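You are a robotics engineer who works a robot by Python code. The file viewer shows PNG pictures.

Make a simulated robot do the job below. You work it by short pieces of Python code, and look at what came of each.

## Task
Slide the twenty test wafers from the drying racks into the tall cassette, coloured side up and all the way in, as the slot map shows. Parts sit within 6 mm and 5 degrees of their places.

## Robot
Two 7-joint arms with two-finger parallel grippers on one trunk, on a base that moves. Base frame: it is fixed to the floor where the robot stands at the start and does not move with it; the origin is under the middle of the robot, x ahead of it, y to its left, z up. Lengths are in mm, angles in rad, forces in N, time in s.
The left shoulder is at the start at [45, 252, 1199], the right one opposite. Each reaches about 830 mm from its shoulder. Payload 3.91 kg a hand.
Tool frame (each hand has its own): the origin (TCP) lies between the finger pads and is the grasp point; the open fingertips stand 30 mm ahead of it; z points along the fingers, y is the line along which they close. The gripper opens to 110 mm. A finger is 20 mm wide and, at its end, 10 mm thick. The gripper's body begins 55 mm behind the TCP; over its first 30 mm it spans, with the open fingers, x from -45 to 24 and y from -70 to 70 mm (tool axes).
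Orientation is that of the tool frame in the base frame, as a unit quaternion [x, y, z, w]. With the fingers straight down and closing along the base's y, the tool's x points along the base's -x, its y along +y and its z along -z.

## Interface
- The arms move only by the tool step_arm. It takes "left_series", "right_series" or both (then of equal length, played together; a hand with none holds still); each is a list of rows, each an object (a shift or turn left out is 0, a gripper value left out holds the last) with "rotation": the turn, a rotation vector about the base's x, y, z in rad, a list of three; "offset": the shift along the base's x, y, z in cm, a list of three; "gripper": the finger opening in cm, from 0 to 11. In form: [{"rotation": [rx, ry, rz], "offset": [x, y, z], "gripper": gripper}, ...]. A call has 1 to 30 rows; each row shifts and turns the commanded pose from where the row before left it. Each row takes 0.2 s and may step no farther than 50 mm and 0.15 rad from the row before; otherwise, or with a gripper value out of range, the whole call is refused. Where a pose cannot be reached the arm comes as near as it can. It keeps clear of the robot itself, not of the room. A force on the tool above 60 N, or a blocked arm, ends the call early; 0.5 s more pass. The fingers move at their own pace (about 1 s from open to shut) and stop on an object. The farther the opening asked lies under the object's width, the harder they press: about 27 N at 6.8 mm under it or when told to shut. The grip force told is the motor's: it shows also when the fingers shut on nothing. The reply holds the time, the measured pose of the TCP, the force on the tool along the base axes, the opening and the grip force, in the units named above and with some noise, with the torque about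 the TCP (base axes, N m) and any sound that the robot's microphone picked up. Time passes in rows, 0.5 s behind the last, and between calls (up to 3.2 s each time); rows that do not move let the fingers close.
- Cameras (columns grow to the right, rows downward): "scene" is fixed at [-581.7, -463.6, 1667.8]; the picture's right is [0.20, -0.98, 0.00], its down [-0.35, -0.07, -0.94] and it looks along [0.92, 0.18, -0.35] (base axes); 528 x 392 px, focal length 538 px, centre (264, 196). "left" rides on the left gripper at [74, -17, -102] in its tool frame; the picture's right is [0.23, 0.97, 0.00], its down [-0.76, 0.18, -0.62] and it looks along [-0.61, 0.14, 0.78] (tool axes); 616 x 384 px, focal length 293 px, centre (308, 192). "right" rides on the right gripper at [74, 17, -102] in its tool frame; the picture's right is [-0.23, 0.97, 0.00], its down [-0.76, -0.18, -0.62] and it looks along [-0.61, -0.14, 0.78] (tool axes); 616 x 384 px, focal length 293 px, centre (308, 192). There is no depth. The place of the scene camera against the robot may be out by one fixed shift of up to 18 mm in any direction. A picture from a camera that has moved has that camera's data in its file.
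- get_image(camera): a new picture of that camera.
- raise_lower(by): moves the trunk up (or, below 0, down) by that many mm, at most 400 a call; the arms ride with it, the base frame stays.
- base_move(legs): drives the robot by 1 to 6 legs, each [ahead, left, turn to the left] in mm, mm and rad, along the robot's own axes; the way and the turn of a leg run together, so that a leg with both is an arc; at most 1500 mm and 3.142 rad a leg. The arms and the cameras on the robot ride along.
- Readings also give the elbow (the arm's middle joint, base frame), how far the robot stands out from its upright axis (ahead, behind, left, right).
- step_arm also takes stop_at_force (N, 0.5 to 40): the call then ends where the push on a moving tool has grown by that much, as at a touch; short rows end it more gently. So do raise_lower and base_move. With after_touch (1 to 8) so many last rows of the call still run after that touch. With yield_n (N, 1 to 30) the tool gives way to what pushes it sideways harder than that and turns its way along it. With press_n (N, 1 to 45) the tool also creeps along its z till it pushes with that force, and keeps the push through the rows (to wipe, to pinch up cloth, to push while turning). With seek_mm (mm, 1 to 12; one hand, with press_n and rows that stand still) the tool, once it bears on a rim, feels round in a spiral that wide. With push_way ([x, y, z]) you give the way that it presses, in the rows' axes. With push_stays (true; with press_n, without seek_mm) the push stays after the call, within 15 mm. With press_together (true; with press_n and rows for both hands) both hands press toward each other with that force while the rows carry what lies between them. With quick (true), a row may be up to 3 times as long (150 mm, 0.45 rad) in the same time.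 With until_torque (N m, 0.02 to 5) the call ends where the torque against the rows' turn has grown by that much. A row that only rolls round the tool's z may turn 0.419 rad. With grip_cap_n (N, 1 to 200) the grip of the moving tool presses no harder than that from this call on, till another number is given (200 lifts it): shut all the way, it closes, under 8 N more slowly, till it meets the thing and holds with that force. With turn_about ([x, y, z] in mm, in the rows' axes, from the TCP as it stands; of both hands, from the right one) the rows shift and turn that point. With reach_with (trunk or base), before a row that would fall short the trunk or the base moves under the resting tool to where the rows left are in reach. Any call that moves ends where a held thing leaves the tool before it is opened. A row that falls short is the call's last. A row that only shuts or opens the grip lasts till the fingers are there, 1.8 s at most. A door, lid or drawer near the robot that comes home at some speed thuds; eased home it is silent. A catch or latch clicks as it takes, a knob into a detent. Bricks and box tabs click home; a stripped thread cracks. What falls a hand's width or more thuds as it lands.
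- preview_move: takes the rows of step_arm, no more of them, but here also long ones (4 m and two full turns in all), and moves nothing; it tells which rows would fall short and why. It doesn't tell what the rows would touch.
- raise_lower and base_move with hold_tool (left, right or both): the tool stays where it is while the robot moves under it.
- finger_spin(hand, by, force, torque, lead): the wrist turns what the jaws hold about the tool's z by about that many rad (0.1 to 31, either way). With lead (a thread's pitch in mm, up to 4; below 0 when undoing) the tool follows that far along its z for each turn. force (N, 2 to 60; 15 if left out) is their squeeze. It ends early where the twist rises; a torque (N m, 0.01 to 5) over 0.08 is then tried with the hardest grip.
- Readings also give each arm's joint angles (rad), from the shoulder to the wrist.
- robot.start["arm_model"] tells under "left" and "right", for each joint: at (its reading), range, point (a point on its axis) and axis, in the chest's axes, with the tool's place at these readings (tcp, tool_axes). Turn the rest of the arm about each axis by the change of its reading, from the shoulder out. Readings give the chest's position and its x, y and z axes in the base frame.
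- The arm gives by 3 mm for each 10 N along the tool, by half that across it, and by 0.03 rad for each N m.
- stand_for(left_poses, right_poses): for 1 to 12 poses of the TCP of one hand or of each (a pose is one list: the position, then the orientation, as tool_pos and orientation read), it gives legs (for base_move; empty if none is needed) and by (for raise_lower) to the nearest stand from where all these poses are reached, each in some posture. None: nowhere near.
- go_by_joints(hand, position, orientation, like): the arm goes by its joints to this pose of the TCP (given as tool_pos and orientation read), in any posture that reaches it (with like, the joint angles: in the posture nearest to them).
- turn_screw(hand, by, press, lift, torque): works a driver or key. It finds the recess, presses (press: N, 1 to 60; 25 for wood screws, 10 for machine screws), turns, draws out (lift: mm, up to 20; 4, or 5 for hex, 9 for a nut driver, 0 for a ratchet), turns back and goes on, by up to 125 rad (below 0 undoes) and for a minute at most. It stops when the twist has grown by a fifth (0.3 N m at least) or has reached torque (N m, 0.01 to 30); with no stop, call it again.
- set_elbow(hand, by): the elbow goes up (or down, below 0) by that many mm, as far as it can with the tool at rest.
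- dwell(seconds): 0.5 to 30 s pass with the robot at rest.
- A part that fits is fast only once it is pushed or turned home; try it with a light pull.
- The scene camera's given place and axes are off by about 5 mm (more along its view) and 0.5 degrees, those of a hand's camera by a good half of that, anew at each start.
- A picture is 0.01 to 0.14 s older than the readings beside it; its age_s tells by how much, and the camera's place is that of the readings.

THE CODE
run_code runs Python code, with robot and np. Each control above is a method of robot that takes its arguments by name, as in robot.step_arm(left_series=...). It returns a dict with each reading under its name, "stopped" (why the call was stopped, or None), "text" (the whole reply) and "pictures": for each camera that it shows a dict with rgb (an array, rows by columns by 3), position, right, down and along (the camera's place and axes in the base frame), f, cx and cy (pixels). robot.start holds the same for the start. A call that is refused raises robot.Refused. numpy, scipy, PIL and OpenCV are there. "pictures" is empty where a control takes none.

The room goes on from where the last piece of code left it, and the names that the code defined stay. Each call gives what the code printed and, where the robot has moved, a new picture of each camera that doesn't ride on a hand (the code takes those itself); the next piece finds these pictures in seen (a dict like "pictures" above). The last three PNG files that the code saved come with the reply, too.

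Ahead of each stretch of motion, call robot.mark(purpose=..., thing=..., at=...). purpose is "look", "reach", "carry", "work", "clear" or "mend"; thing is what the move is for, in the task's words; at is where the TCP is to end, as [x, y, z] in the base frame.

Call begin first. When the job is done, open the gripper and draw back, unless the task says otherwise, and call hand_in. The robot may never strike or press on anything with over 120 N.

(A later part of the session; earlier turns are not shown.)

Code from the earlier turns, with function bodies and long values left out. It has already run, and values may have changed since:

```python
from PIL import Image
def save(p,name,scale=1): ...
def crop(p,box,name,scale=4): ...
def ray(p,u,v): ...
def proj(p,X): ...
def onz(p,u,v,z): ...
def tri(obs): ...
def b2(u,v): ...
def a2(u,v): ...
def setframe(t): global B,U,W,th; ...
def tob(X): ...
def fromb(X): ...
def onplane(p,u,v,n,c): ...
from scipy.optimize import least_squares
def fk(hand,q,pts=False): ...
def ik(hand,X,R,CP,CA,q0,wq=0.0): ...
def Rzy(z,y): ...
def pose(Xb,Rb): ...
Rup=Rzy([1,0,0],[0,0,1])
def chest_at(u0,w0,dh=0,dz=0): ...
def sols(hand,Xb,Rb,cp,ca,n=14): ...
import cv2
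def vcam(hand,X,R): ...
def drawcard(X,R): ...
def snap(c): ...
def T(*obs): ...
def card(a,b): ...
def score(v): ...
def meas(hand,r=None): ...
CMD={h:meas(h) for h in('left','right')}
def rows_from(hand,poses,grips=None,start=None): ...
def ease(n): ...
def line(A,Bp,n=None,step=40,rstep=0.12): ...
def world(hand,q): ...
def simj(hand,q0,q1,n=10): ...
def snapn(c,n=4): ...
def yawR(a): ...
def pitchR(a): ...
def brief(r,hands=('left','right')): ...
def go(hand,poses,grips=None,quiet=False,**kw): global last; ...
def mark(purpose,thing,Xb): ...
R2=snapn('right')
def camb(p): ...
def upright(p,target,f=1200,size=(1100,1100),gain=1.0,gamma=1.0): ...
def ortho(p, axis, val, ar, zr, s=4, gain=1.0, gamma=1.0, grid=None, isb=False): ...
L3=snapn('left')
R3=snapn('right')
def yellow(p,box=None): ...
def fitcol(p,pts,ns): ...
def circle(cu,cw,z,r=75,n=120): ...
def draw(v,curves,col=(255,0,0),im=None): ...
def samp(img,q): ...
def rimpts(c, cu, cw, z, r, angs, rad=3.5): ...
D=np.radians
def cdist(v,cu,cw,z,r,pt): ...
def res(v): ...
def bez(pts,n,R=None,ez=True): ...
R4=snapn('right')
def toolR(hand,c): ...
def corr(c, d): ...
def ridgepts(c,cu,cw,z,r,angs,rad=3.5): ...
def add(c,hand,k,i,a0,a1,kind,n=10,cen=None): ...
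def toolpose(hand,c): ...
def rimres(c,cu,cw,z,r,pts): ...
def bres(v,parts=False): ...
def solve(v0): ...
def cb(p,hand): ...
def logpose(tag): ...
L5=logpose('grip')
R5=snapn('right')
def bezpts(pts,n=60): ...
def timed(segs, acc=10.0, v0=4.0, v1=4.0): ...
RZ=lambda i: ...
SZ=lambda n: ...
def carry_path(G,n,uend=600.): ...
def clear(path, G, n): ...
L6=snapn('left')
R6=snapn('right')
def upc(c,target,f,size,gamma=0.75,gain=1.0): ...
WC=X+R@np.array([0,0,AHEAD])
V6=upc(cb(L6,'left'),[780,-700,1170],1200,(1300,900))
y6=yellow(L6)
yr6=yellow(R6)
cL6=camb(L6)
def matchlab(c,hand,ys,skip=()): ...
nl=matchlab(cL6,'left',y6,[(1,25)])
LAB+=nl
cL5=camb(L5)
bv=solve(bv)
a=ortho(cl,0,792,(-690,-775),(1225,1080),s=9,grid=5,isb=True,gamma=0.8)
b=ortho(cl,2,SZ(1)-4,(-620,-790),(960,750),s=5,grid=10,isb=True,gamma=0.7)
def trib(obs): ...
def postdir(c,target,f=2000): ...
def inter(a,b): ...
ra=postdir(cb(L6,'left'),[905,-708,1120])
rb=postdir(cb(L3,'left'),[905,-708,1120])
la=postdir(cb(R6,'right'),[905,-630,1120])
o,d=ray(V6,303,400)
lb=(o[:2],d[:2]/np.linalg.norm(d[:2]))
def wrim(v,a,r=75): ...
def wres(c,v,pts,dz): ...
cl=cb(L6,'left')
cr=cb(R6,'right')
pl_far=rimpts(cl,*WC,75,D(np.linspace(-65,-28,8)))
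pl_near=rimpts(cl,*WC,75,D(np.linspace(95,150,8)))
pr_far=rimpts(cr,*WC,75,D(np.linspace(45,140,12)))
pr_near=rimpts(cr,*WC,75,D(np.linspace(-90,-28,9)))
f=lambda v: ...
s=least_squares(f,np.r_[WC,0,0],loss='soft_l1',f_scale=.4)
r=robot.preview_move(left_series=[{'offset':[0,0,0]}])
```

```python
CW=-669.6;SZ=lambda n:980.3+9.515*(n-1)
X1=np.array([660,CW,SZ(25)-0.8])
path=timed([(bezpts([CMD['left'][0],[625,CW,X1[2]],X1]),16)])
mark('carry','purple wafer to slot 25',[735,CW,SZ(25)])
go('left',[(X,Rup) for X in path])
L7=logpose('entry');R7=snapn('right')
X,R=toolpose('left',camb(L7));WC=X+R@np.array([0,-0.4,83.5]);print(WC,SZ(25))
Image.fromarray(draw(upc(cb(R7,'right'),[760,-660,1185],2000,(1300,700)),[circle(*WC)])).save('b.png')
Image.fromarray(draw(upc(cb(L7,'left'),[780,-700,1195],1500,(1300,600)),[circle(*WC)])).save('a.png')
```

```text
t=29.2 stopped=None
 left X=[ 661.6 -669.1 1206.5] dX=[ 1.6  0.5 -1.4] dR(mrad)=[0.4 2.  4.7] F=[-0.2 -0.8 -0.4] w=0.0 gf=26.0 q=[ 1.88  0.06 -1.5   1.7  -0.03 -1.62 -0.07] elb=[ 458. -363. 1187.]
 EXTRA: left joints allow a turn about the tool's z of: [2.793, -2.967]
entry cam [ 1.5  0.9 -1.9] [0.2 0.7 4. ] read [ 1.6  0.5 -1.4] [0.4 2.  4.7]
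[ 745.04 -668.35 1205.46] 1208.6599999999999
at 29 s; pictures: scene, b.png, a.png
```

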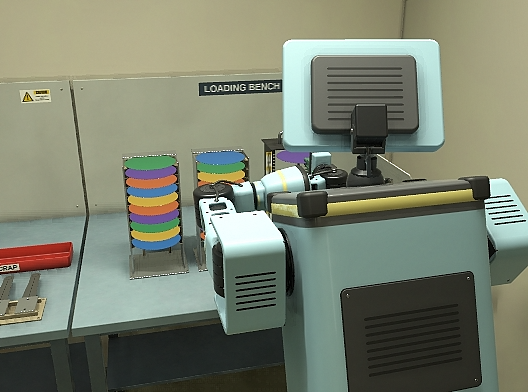

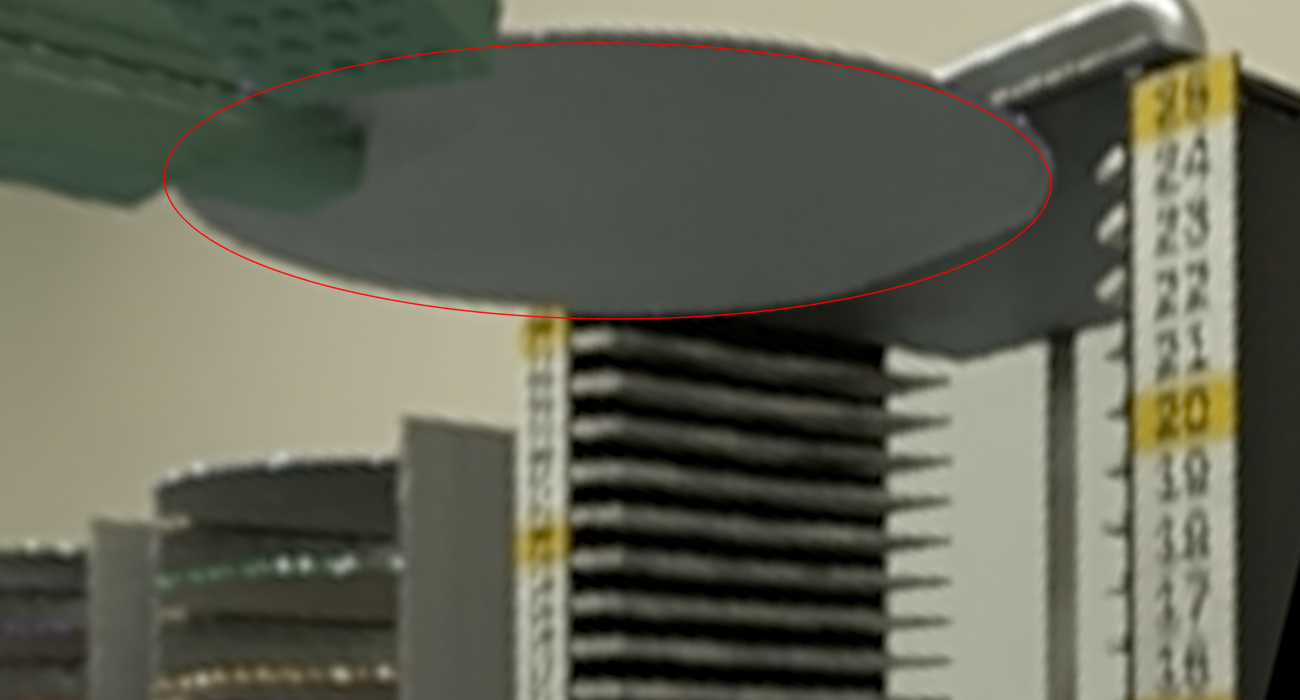

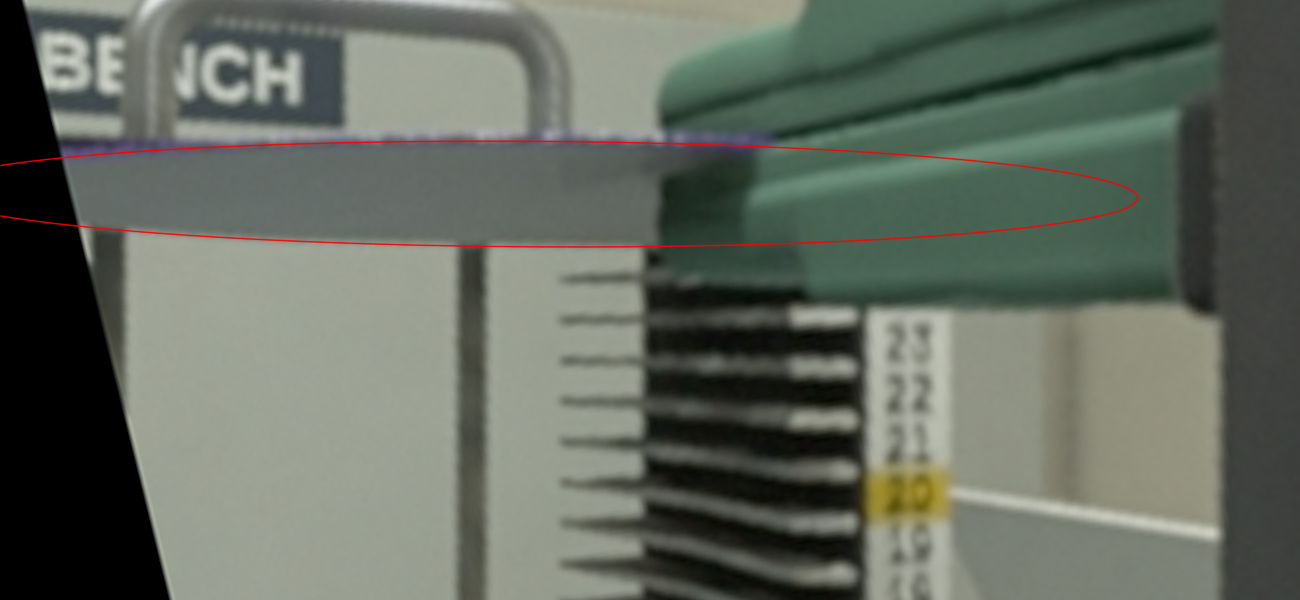

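```python
for i in range(4):
    r=robot.get_image(camera='left');p=r['pictures']['left'];X,R=toolpose('left',camb(p));print(X-CMD['left'][0],p['age_s'],r['taken'])
L7b=p;R7b=snapn('right')
print(toolpose('right',camb(R7))[0],R7['spread'],toolpose('right',camb(R7b))[0])
WC=X+R@np.array([0,-0.4,83.5]);print(WC,SZ(25))
Image.fromarray(draw(upc(cb(R7b,'right'),[760,-660,1185],2000,(1300,700)),[circle(*WC)])).save('b.png')
Image.fromarray(draw(upc(cb(L7b,'left'),[780,-700,1195],1500,(1300,600)),[circle(*WC)])).save('a.png')
for p in(L7,L7b):
    nl=matchlab(camb(p),'left',yellow(p),[(1,25)]);print([(a[2],a[3],(a[4]-proj(cb(p,'left'),[bv[20+2*a[2]],bv[21+2*a[2]],SZ(a[3])])).round(2)) for a in nl])
```

```text
[ 1.54  0.92 -1.94] 0.124 
[ 1.54  0.92 -1.94] 0.124 
[ 1.54  0.92 -1.94] 0.124 
[ 1.54  0.92 -1.94] 0.124 
[ 590.97 -831.08 1106.04] [0. 0. 0.] [ 590.97 -831.08 1106.04]
[ 745.04 -668.35 1205.46] 1208.6599999999999
[(1, 5, array([-1.4 , -2.06])), (1, 10, array([-1.48, -2.02])), (1, 15, array([-1.25, -1.83])), (1, 20, array([-1.46, -1.77]))]
[(1, 5, array([-1.42, -2.05])), (1, 10, array([-1.48, -1.99])), (1, 15, array([-1.25, -1.8 ])), (1, 20, array([-1.46, -1.78]))]
at 29 s; pictures: b.png, a.png
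```

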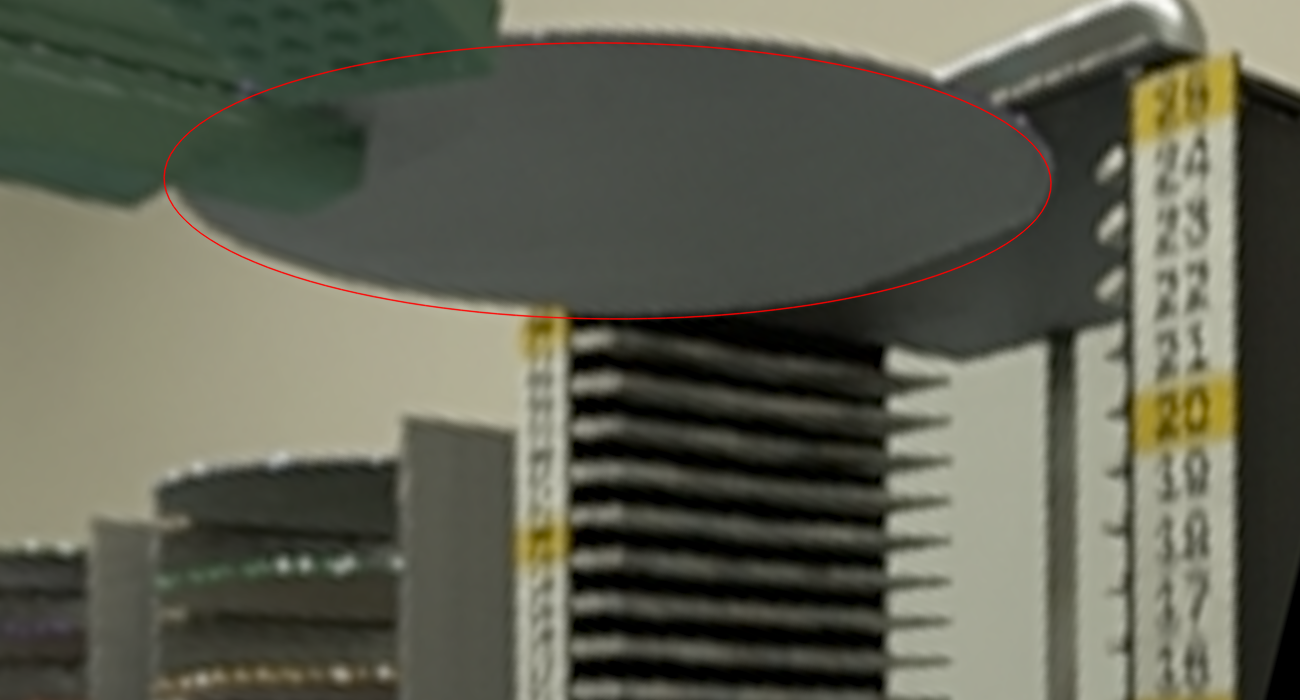

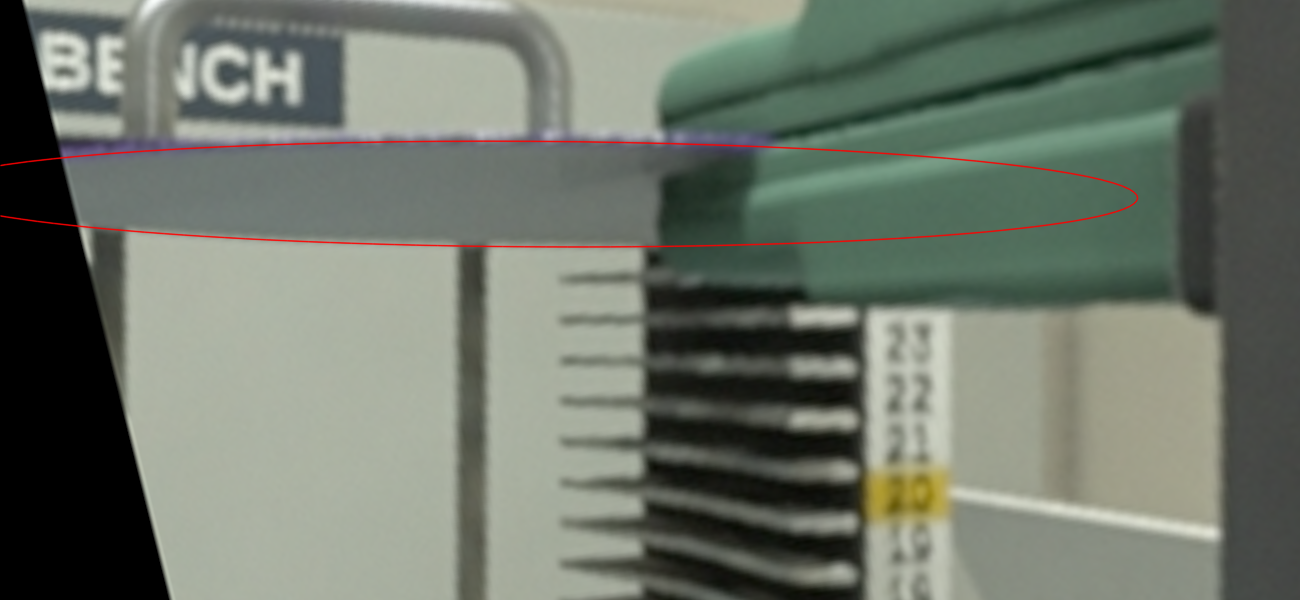

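```python
last=robot.dwell(seconds=0.5);brief(last,('left',))
L8=logpose('settled');R8=snapn('right')
def labres(p,skip=()):
    nl=matchlab(camb(p),'left',yellow(p),skip);return [(a[2],a[3],(a[4]-proj(cb(p,'left'),[bv[20+2*a[2]],bv[21+2*a[2]],SZ(a[3])])).round(2)) for a in nl]
print(labres(L8,[(1,25)]),L8['age_s'])
X,R=toolpose('left',camb(L8));WC=X+R@np.array([0,-0.4,83.5]);print(WC,SZ(25))
Image.fromarray(draw(upc(cb(R8,'right'),[760,-660,1190],2000,(1300,700)),[circle(*WC)])).save('b.png')
```

```text
t=29.7 stopped=None
 left X=[ 661.2 -669.3 1206.5] dX=[ 1.2  0.3 -1.4] dR(mrad)=[0.4 2.  4.7] F=[-0.3 -0.6  0.4] w=0.0 gf=25.8 q=[ 1.88  0.06 -1.51  1.7  -0.03 -1.63 -0.07] elb=[ 458. -363. 1187.]
settled cam [ 1.1  0.8 -1.9] [0.2 0.7 3.3] read [ 1.2  0.3 -1.4] [0.4 2.  4.7]
[(1, 5, array([-1.44, -2.28])), (1, 10, array([-1.41, -2.27])), (1, 15, array([-1.05, -1.92])), (1, 20, array([-1.24, -1.91]))] 0.102
[ 744.63 -668.52 1205.46] 1208.6599999999999
at 30 s; pictures: scene, b.png
```

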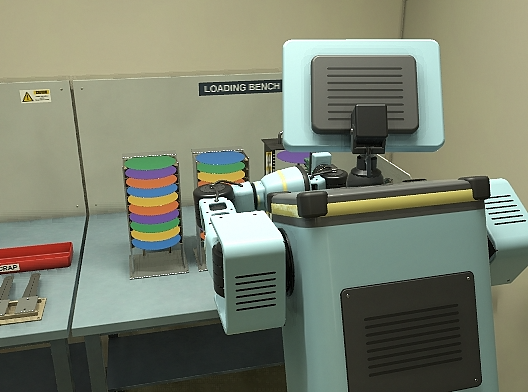

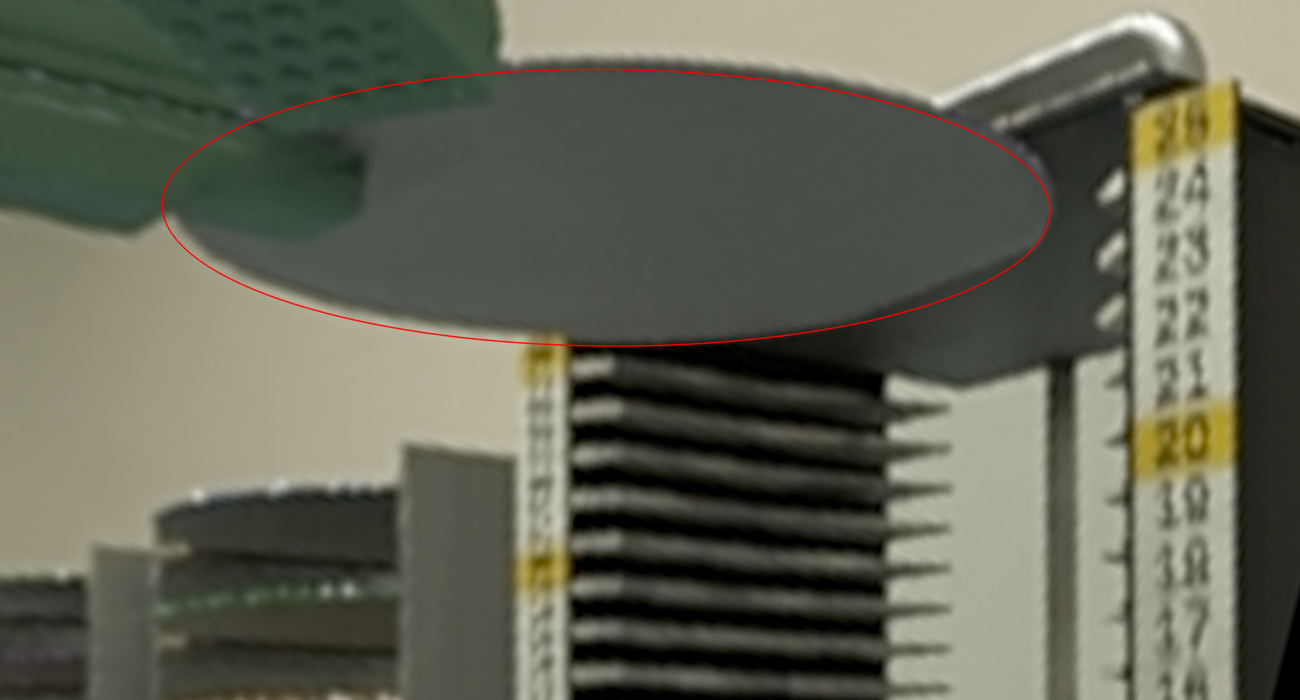

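```python
def shifted(c,d):
    o=dict(c);o['position']=c['position']+d;return o
def labfit(p,skip=()):
    c=cb(p,'left');nl=matchlab(camb(p),'left',yellow(p),skip)
    f=lambda d:np.r_[np.concatenate([proj(shifted(c,d),[bv[20+2*a[2]],bv[21+2*a[2]],SZ(a[3])])-a[4] for a in nl])/0.25,d/2]
    s=least_squares(f,np.zeros(3));return s.x,len(nl),np.sqrt(np.mean(s.fun[:-3]**2))*.25
for tag,p,cmd in(('L3',L3,[600,-495,1088]),('L6',L6,[615,-668.6,1208.78]),('L7',L7,X1),('L8',L8,X1)):
    d,n,e=labfit(p,[(1,25),(0,25)]);X,R=toolpose('left',camb(p));print(tag,'reported-cmd',X-cmd,'true-reported',d,'true-cmd',X+d-cmd,n,round(e,2))
def rightfit(pr,WC,tilt=(0,3),far=(50,135),near=(-100,-30)):
    cr=cb(pr,'right');a=rimpts(cr,*WC,75,D(np.linspace(*far,14)),4.5);b=rimpts(cr,*WC,75,D(np.linspace(*near,12)),4.5)
    f=lambda v:np.r_[wres(cr,v,a,-.35)/.2,wres(cr,v,b,.35)/.2,(v[:3]-WC)/3,(v[3:]-tilt)/4]
    s=least_squares(f,np.r_[WC,0,0],loss='soft_l1');return s.x,len(a),len(b),s.fun.round(1)
print(rightfit(R6,np.array([697.6,-668,1211]),near=(-75,-28)))
print(rightfit(R8,np.array([744.6,-668.5,1206.5]),far=(100,160),near=(-100,-45)))
```

```text
L3 reported-cmd [ 0.22 -0.17  0.19] true-reported [ 0.39 -0.19  0.22] true-cmd [ 0.61 -0.36  0.41] 4 0.19
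L6 reported-cmd [-0.59  0.02  2.65] true-reported [-0.05  0.06 -0.07] true-cmd [-0.64  0.08  2.59] 4 0.12
L7 reported-cmd [ 1.54  0.92 -1.94] true-reported [-1.08 -1.03  1.53] true-cmd [ 0.46 -0.11 -0.41] 4 0.09
L8 reported-cmd [ 1.13  0.8  -1.94] true-reported [-0.82 -1.43  1.31] true-cmd [ 0.3  -0.62 -0.63] 4 0.11
(array([ 699.05, -666.27, 1211.6 ,   -1.06,    3.55]), 14, 11, array([-0.5, -0.3, -1. , -0.1, -0. ,  0.8,  1.1,  0.2,  0.4, -0.4, -0.2,  0.6, -0.2, -0.6,  1. ,  0.1, -0.4, -0. ,  0.2, -1.2, -0.2, -0.3,  0. ,
        0.3,  0.8,  0.5,  0.6,  0.2, -0.3,  0.1]))
(array([ 747.13, -667.16, 1207.81,    5.56,    1.02]), 12, 11, array([ 0.3, -0. , -0.3, -0.1,  0.8, -0.7,  0.5, -0.1, -0.5,  0.6,  0.8, -1.8, -0.1, -0.7, -0.7,  0.2, 12.1,  0.1,  0.6,  0.3, -0.7, -1.6,  0.5,
        0.8,  0.4,  0.4,  1.4, -0.5]))
at 30 s; pictures: none, as the robot has not moved
```

```python
def ins_path(X0,n,uend=734.,dz=0.3,dw=0.):
    zs=SZ(n)+dz;w=CW+dw
    us=np.linspace(X0[0],uend,int(np.ceil((uend-X0[0])/5))+1)[1:]
    out=[]
    for u in us:
        a=min(1,(u-X0[0])/5.)
        z=X0[2]+(zs-X0[2])*a-2.0*np.clip((u-(uend-20))/20,0,1)
        out.append(np.array([u,X0[1]+(w-X0[1])*a,z]))
    return out
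path=ins_path(CMD['left'][0],25)
mark('carry','purple wafer to slot 25',path[-1])
go('left',[(X,Rup) for X in path],stop_at_force=4)
print(last['left_moment'])
L9=logpose('in');R9=snapn('right')
d,n,e=labfit(L9,[(1,25)]);X,R=toolpose('left',camb(L9));print('true-cmd',X+d-CMD['left'][0],n,e)
WC=X+d+R@np.array([0,-0.4,84]);print(WC)
Image.fromarray(draw(upc(cb(R9,'right'),[790,-660,1190],2000,(1300,700)),[])).save('b.png')
Image.fromarray(draw(upc(cb(L9,'left'),[800,-700,1195],1000,(1300,600)),[])).save('a.png')
```

```text
t=33.1 stopped=None
 left X=[ 734.1 -669.6 1206.8] dX=[ 0.1  0.  -0.2] dR(mrad)=[0.4 2.  4.7] F=[-0.2 -0.7 -1.8] w=0.0 gf=26.1 q=[ 1.88  0.02 -1.5   1.42 -0.03 -1.38 -0.06] elb=[ 457. -377. 1191.]
 EXTRA: left joints allow a turn about the tool's z of: [2.618, -2.967]
[-0.03, 0.02, 0.04]
in cam [ 0.4  0.6 -0. ] [ 1.  -0.   4.5] read [ 0.1  0.  -0.2] [0.4 2.  4.7]
Traceback (most recent call last):
  File "code41", line 15, in <module>
    d,n,e=labfit(L9,[(1,25)]);X,R=toolpose('left',camb(L9));print('true-cmd',X+d-CMD['left'][0],n,e)
          ~~~~~~^^^^^^^^^^^^^
  File "code40", line 6, in labfit
    s=least_squares(f,np.zeros(3));return s.x,len(nl),np.sqrt(np.mean(s.fun[:-3]**2))*.25
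  File "code40", line 5, in <lambda>
    f=lambda d:np.r_[np.concatenate([proj(shifted(c,d),[bv[20+2*a[2]],bv[21+2*a[2]],SZ(a[3])])-a[4] for a in nl])/0.25,d/2]
                     ~~~~~~~~~~~~~~^^^^^^^^^^^^^^^^^^^^^^^^^^^^^^^^^^^^^^^^^^^^^^^^^^^^^^^^^^^^^^^^^^^^^^^^^^^^^^
ValueError: need at least one array to concatenate
at 33 s; pictures: scene
```

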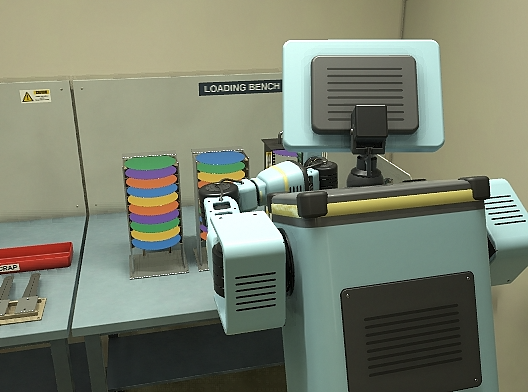

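```python
X,R=toolpose('left',camb(L9))
Image.fromarray(draw(upc(cb(R9,'right'),[790,-660,1190],2000,(1300,700)),[])).save('b.png')
save(L9,'a.png',2)
```

```text
at 33 s; pictures: b.png, a.png
```

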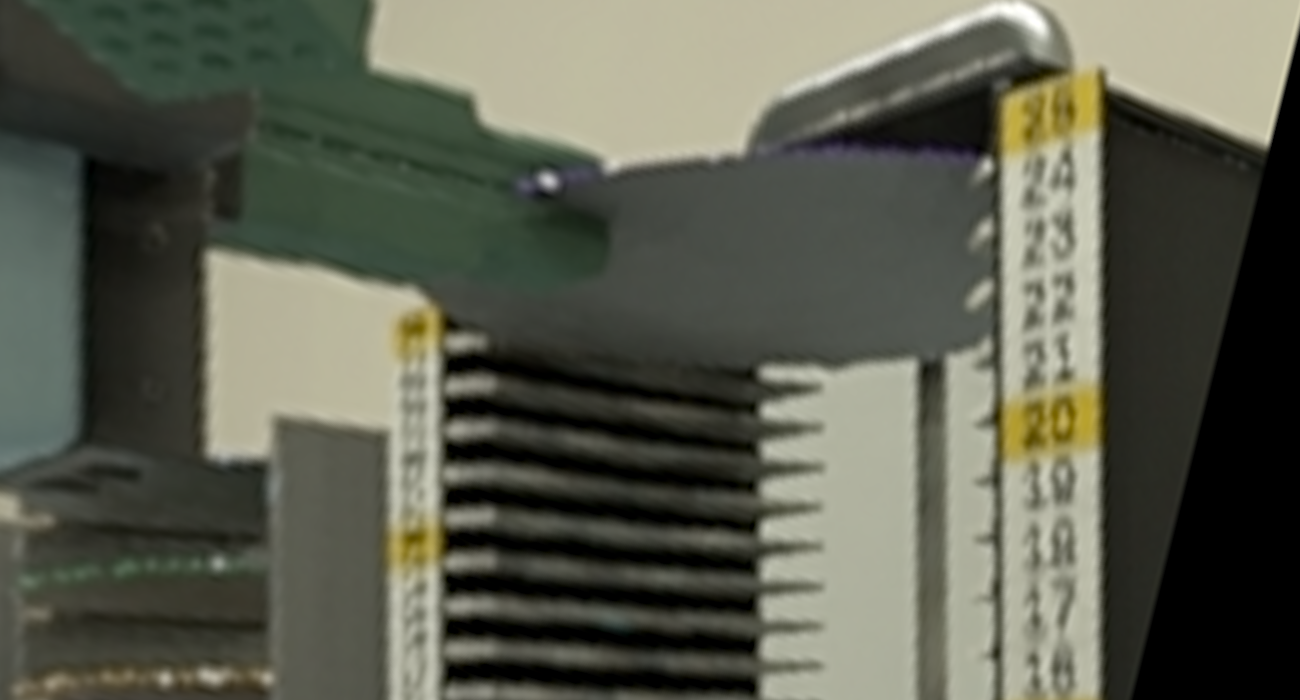

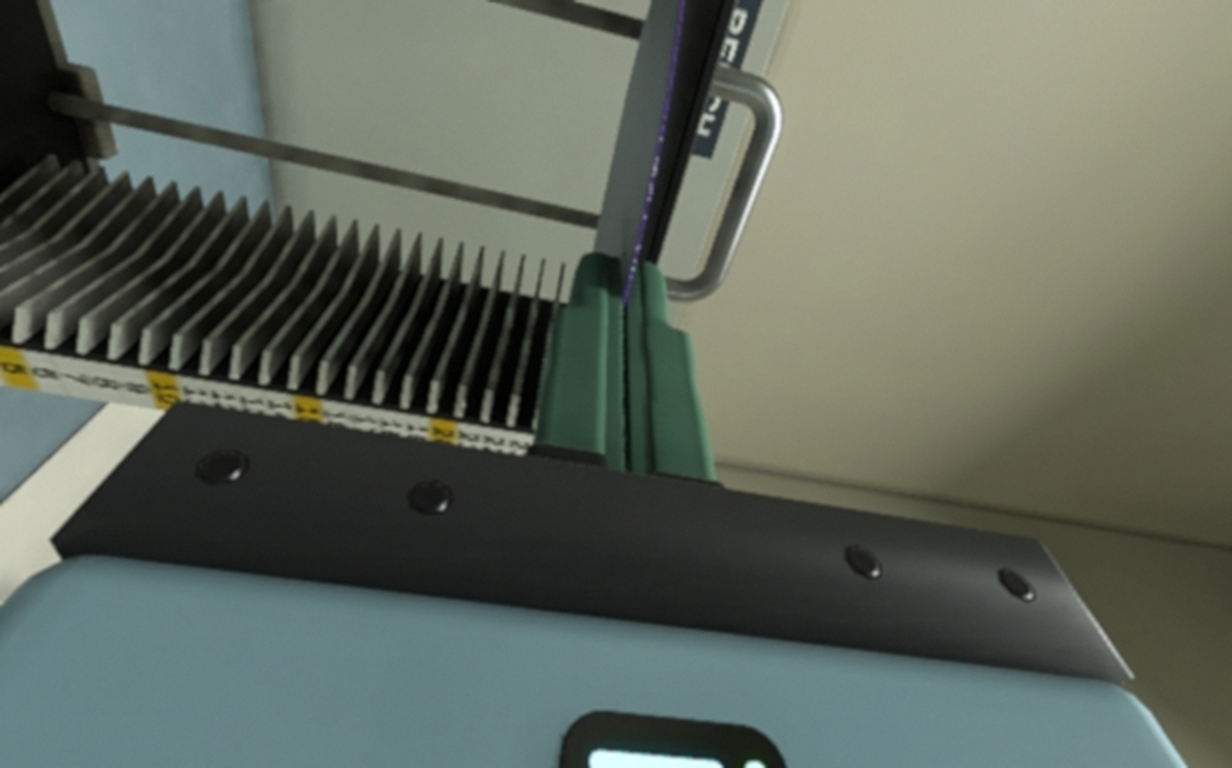

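```python
def inter_n(rs):
    A=np.zeros((2,2));b=np.zeros(2)
    for o,d,*_ in rs: M=np.eye(2)-np.outer(d,d);A+=M;b+=M@o
    X=np.linalg.solve(A,b);return X,[round(float(d[0]*(X-o)[1]-d[1]*(X-o)[0]),1) for o,d,*_ in rs]
c9=cb(L9,'left')
print('right post',inter_n([postdir(c9,[908,-713,1120],1500),ra,rb]))
print('left post',inter_n([postdir(c9,[905,-627,1165],1500),la]))
def release_path(n,up=True):
    X=CMD['left'][0].copy();zp=SZ(n)-3.0+(-7.5 if up else 7.5)
    pts=[X,X+[-7,0,-0.5],X+[-18,0,-0.8],[707,X[1],X[2]-0.8],[705,X[1],(X[2]+zp)/2],[707,X[1],zp]]
    return [(np.array(p,float),Rup) for p in pts]
pp=release_path(25)
mark('work','purple wafer in slot 25: let go and set the fingertip on its rim',pp[-1][0])
go('left',pp,[7]*len(pp))
L10=logpose('behind');R10=snapn('right')
Image.fromarray(draw(upc(cb(R10,'right'),[790,-660,1190],2000,(1300,700)),[circle(818,CW,SZ(25)-3)])).save('b.png')
Image.fromarray(draw(upc(cb(L10,'left'),[780,-690,1195],1000,(1300,600)),[circle(818,CW,SZ(25)-3)])).save('a.png')
```

```text
right post (array([ 910.8 , -714.27]), [-1.0, 0.7, 0.3])
left post (array([ 914.04, -620.52]), [0.0, -0.0])
t=35.0 stopped=None
 left X=[ 707.9 -668.5 1197.3] dX=[ 0.9  1.1 -0.9] dR(mrad)=[0.4 2.  4.7] F=[ 1.  -0.9 -0.3] w=8.1 gf=0.0 q=[ 1.87  0.05 -1.52  1.53 -0.04 -1.47 -0.04] elb=[ 458. -370. 1185.]
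 EXTRA: left joints allow a turn about the tool's z of: [2.618, -3.142]
behind cam [ 0.4 -0.3 -0.8] [1.8 0.7 3.9] read [ 0.9  1.1 -0.9] [0.4 2.  4.7]
at 35 s; pictures: scene, b.png, a.png
```

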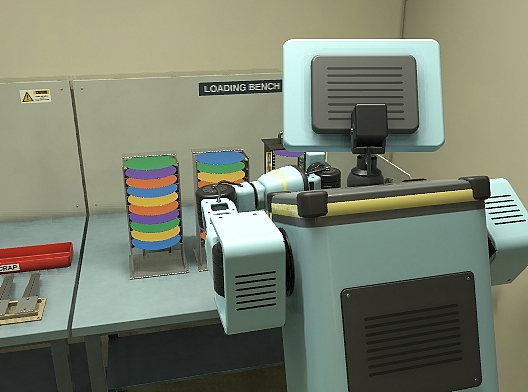

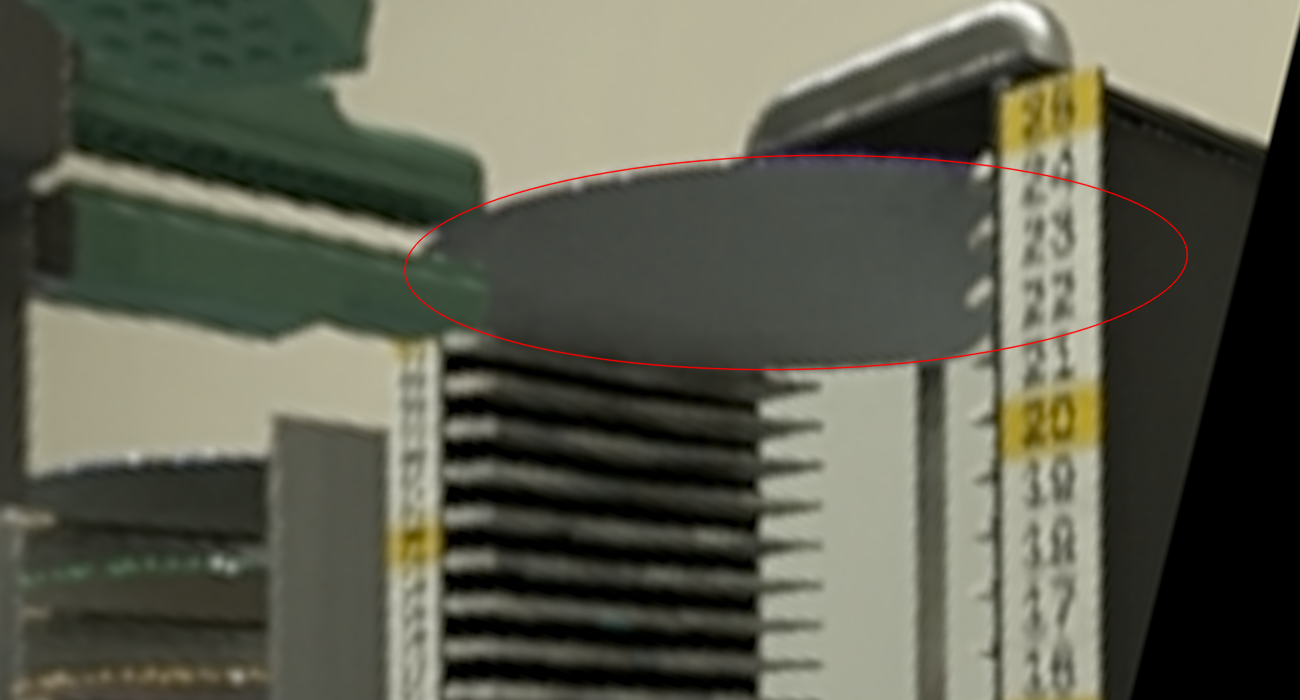

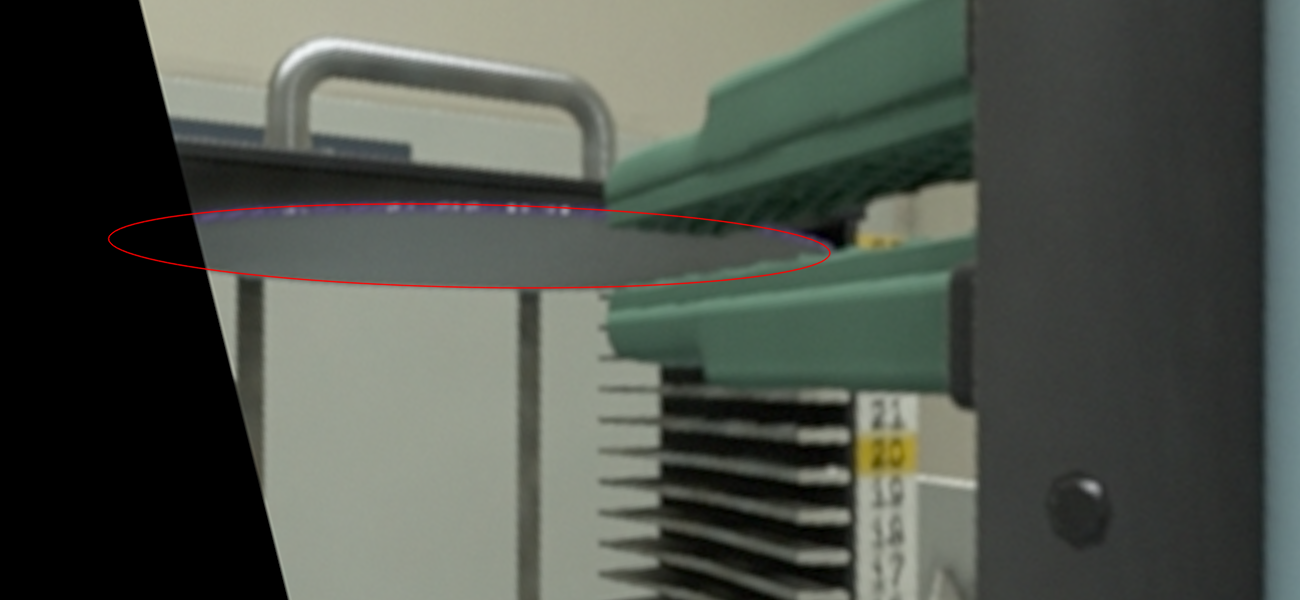

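```python
X=CMD['left'][0].copy()
us=list(np.linspace(X[0],737,7)[1:])+list(np.arange(738,752,1.0))
pp=[(np.array([u,X[1],X[2]]),Rup) for u in us]
mark('work','purple wafer in slot 25: push all the way in',[744,X[1],X[2]])
go('left',pp,stop_at_force=3)
print(last['text'])
L11=logpose('pushed');R11=snapn('right')
X,R=toolpose('left',camb(L11));print(X)
Image.fromarray(draw(upc(cb(R11,'right'),[790,-660,1190],2000,(1300,700)),[circle(X[0]+105,CW,SZ(25)-3)])).save('b.png')
Image.fromarray(draw(upc(cb(L11,'left'),[800,-690,1195],1000,(1300,600)),[circle(X[0]+105,CW,SZ(25)-3)])).save('a.png')
```

```text
t=37.2 stopped=stopped in row 9 (left hand): the force on the tool changed by as much as was asked; the commanded pose now lies on the row's line, as far along as the tool got
 left X=[ 734.6 -670.8 1198.7] dX=[0. 0. 0.] dR(mrad)=[0. 0. 0.] F=[-2.1  0.7 -0.8] w=8.1 gf=0.1 q=[ 1.87  0.02 -1.51  1.41 -0.05 -1.38 -0.05] elb=[ 454. -376. 1182.]
 EXTRA: left joints allow a turn about the tool's z of: [2.618, -2.967] | stopped in row 9 (left hand): the force on the tool changed by as much as was asked; the commanded pose now lies on the row's line, as far along as the tool got
clock: 37.2
left_tool_pos: [948.2, -300.8, 1198.7]
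left_orientation: [0.379, 0.597, 0.596, 0.38]
left_force: [-2.2, -0.3, -0.8]
left_moment: [0.01, -0.04, 0.02]
left_gripper_width: 8.1
left_grip_force: 0.1
left_joint angles: [1.869, 0.021, -1.511, 1.408, -0.047, -1.375, -0.049]
left_elbow: [570.3, -151.0, 1181.6]
right_tool_pos: [884.3, -505.5, 1105.5]
right_orientation: [0.715, -0.206, 0.185, -0.643]
right_force: [-0.4, -0.2, 0.5]
right_moment: [0.03, 0.04, 0.03]
right_gripper_width: 110.0
right_grip_force: 0.1
right_joint angles: [0.894, 1.187, -0.674, 2.29, -2.838, 0.435, 2.525]
right_elbow: [693.1, -961.7, 1090.0]
left joints allow a turn about the tool's z of: [2.618, -2.967]
trunk travel left (down, up): [-455.0, 59.0]
robot x, y, heading: [333.3, -521.9, 0.446]
stands out: [684.0, 280.0, 310.0, 631.0]
chest position: [352.3, -509.1, 1204.8]
chest axes: [[0.8488, 0.4065, -0.338], [-0.432, 0.9019, -0.0001], [0.3048, 0.1461, 0.9412]]
stopped in row 9 (left hand): the force on the tool changed by as much as was asked; the commanded pose now lies on the row's line, as far along as the tool got
pushed cam [ 1.7  0.5 -0.1] [ 3.4 -1.  -1.4] read [0. 0. 0.] [0. 0. 0.]
[ 736.32 -670.3  1198.55]
at 37 s; pictures: scene, b.png, a.png
```

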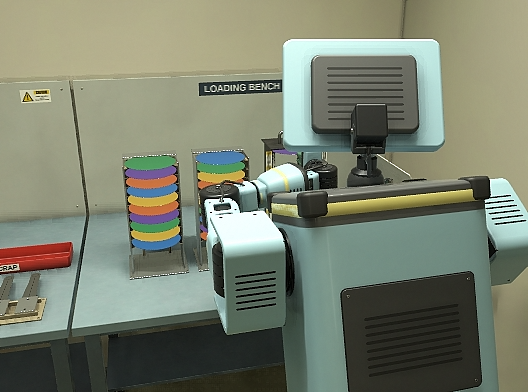

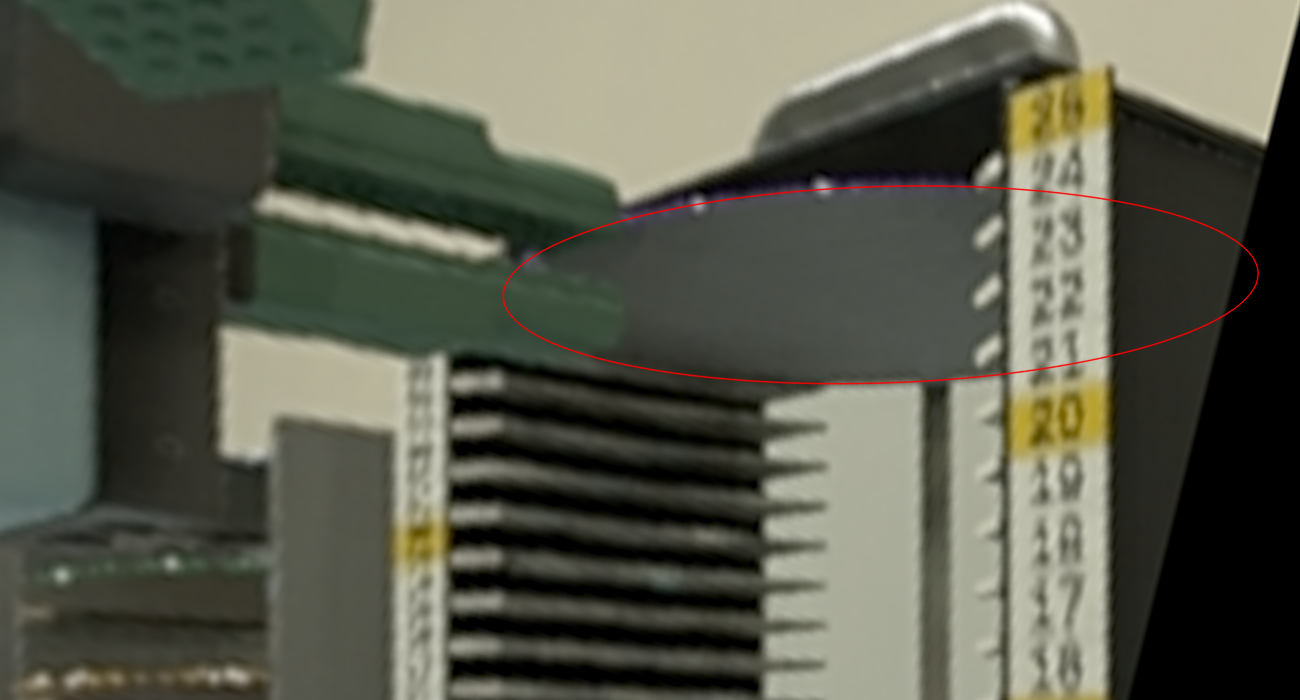

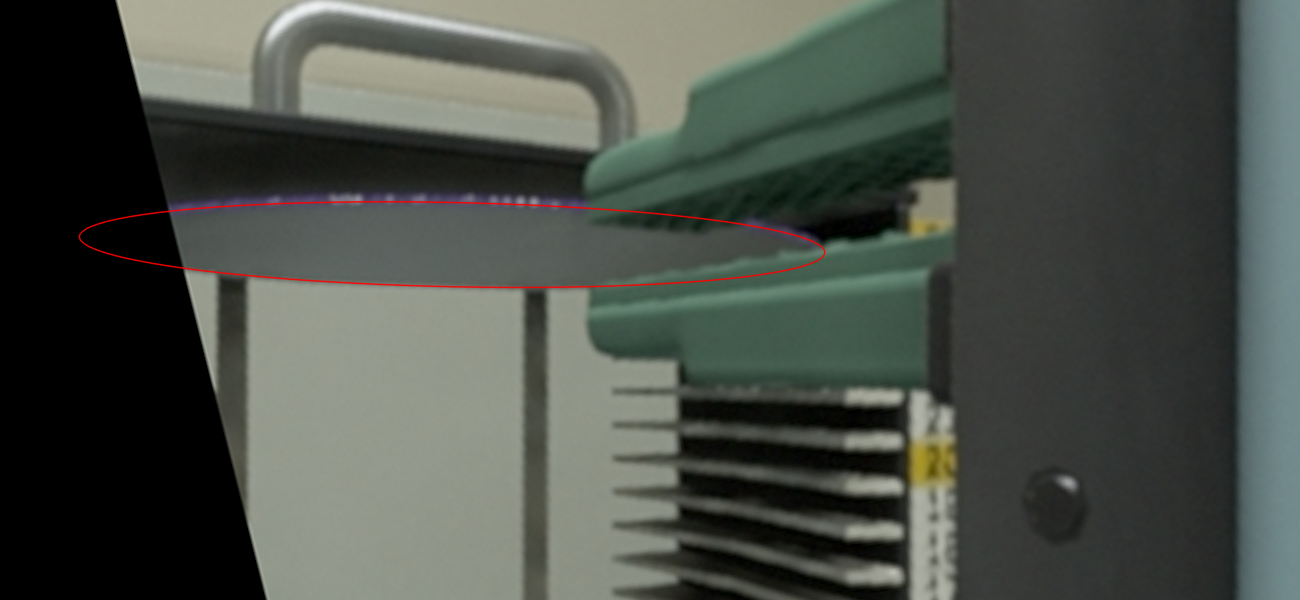

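```python
def labs_right(p):
    c=cb(p,'right');nl=matchlab(camb(p),'right',yellow(p));out=[]
    for a in nl:
        s=a[2];o,d=ray(c,*a[4]);X=o+d*(bv[21+2*s]-o[1])/d[1];out.append((s,a[3],round(X[0]-bv[20+2*s],2),round(X[2]-SZ(a[3]),2)))
    return [(s,n,float(du),float(dz)) for s,n,du,dz in out]
for nm,p in(('R3',R3),('R8',R8),('R10',R10),('R11',R11)): print(nm,labs_right(p))
a=upc(cb(R10,'right'),[790,-660,1000],1500,(900,700))['rgb'];b=upc(cb(R11,'right'),[790,-660,1000],1500,(900,700))['rgb']
Image.fromarray(np.hstack([b,np.clip(128+2*(b.astype(int)-a),0,255).astype(np.uint8)])).save('a.png')
```

```text
R3 [(0, 5, -0.05, 0.16), (0, 10, -0.25, 0.18), (0, 15, -0.2, 0.22), (0, 20, -0.04, 0.13), (0, 25, 0.85, 0.07), (1, 15, 0.07, 0.25), (1, 20, 0.02, -0.08), (1, 25, -0.28, -0.04)]
R8 [(0, 5, 0.02, 0.26), (0, 10, -0.1, 0.24), (0, 15, -0.06, 0.38), (0, 20, -0.15, 0.15), (0, 25, 0.47, -0.15), (1, 15, -0.08, 0.31), (1, 20, 0.01, -0.02), (1, 25, -0.33, 0.01)]
R10 [(0, 5, -0.15, 0.49), (0, 10, -0.17, 0.46), (0, 15, -0.26, 0.59), (0, 20, -0.19, 0.34), (1, 15, -0.03, 0.54), (1, 20, -0.02, 0.19), (1, 25, -0.42, 0.21)]
R11 [(0, 5, 0.75, 1.0), (0, 10, 0.88, 1.06), (0, 15, 1.16, 1.04), (0, 20, 1.55, 0.95), (1, 15, 1.61, 1.03), (1, 20, 1.85, 0.74), (1, 25, 1.69, 0.78)]
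at 37 s; pictures: a.png
```

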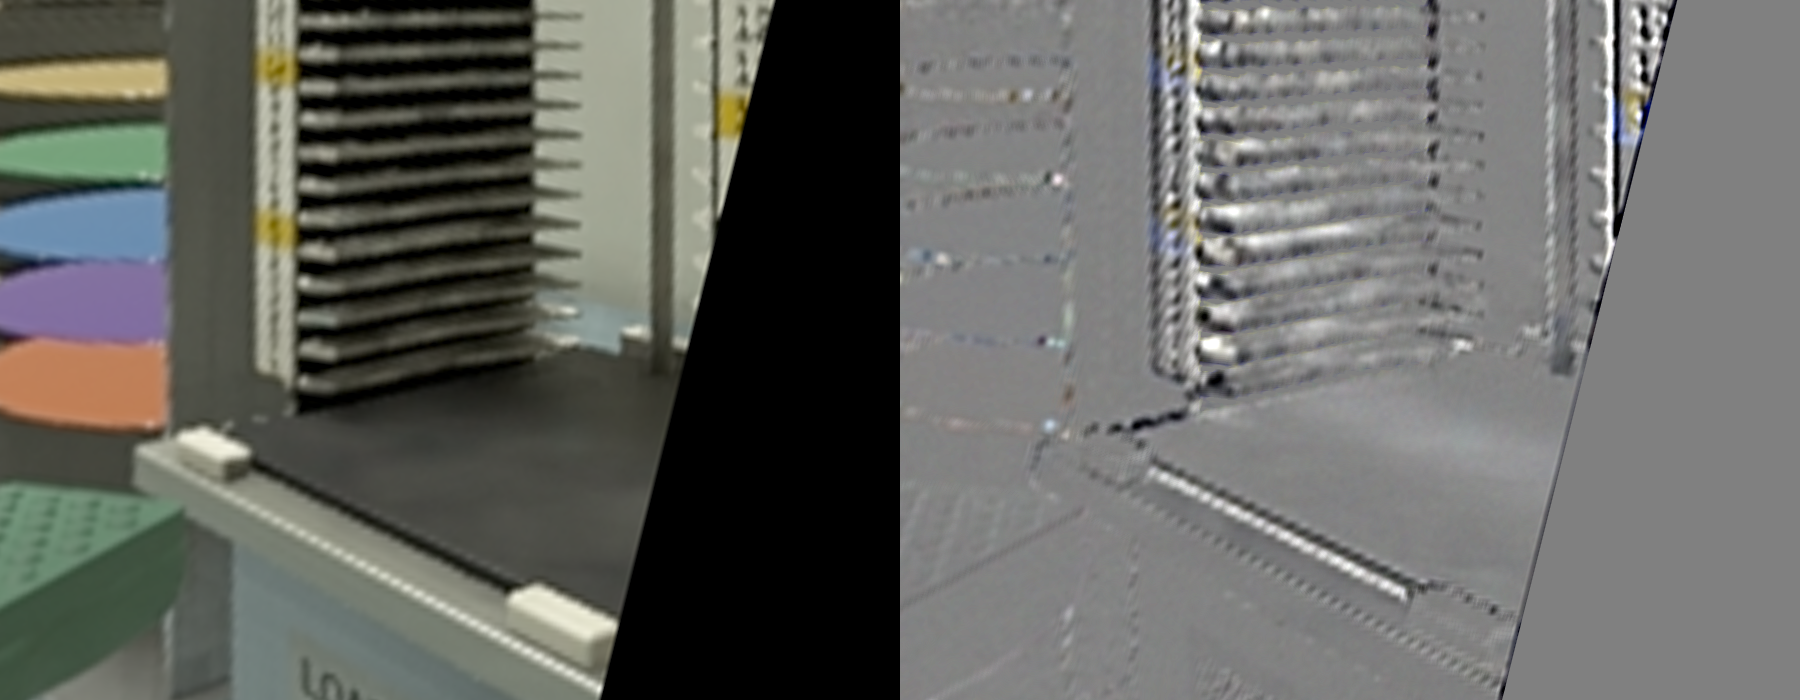

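```python
CMD['left']=(np.array([735.5,-669.6,SZ(25)-10.5]),Rup)
RW={1:-228.3,2:-439.0};RZ=lambda i:941.2+28.0*i
GU=753.7
def reach_path(X0,k,i,uend=GU):
    X0=np.array(X0,float);w=RW[k]-0.3;z=RZ(i)+0.4
    s1=bezpts([X0,[728,X0[1],X0[2]]],6)
    s2=bezpts([s1[-1],[690,X0[1],X0[2]],[680,X0[1],X0[2]],[680,w,z],[680,w,z],[720,w,z]],90)
    s3=bezpts([s2[-1],[uend,w,z]],20)
    return timed([(s1,20),(s2,46),(s3,15)],acc=11)
path=reach_path(CMD['left'][0],2,9)
for X in path: print(X.round(1))
print(robot.preview_move(left_series=rows_from('left',[(X,Rup) for X in path]))['text'])
mark('reach','blue wafer for slot 23',path[-1])
go('left',[(X,Rup) for X in path],[None]*2+[16]*(len(path)-2))
L12=logpose('at wafer');R12=snapn('right')
print(labs_right(R12))
save(L12,'a.png',2)
Image.fromarray(draw(upc(cb(R12,'right'),[790,-600,1190],2000,(1500,700)),[circle(839,CW,SZ(25)-3)])).save('b.png')
```

```text
[ 726.8 -669.6 1198.2]
[ 709.  -666.3 1198.1]
[ 694.5 -642.9 1197.6]
[ 687.7 -605.6 1196.9]
[ 684.6 -562.4 1196. ]
[ 684.2 -519.  1195.2]
[ 687.  -477.8 1194.4]
[ 696.3 -447.3 1193.8]
[ 716.2 -439.3 1193.6]
[ 730.9 -439.3 1193.6]
[ 745.  -439.3 1193.6]
[ 753.7 -439.3 1193.6]
every row is in reach
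t=40.1 stopped=None
 left X=[ 755.9 -438.2 1193.4] dX=[ 2.2  1.1 -0.2] dR(mrad)=[1.6 2.7 3.5] F=[ 0.  -0.9 -1.4] w=16.1 gf=0.0 q=[ 1.85  0.65 -1.49  1.78 -0.02 -1.12 -0.05] elb=[ 402. -174. 1182.]
 EXTRA: left joints allow a turn about the tool's z of: [3.84, -4.363]
at wafer cam [ 2.   0.5 -0. ] [1.1 0.5 3.7] read [ 2.2  1.1 -0.2] [1.6 2.7 3.5]
[(0, 5, 0.27, 0.28), (0, 10, 0.14, 0.39), (0, 15, 0.29, 0.37), (0, 20, 0.28, 0.3), (0, 25, 1.26, 0.26), (1, 15, 0.75, 0.34), (1, 20, 0.73, 0.08), (1, 25, 0.35, 0.17)]
at 40 s; pictures: scene, a.png, b.png
```

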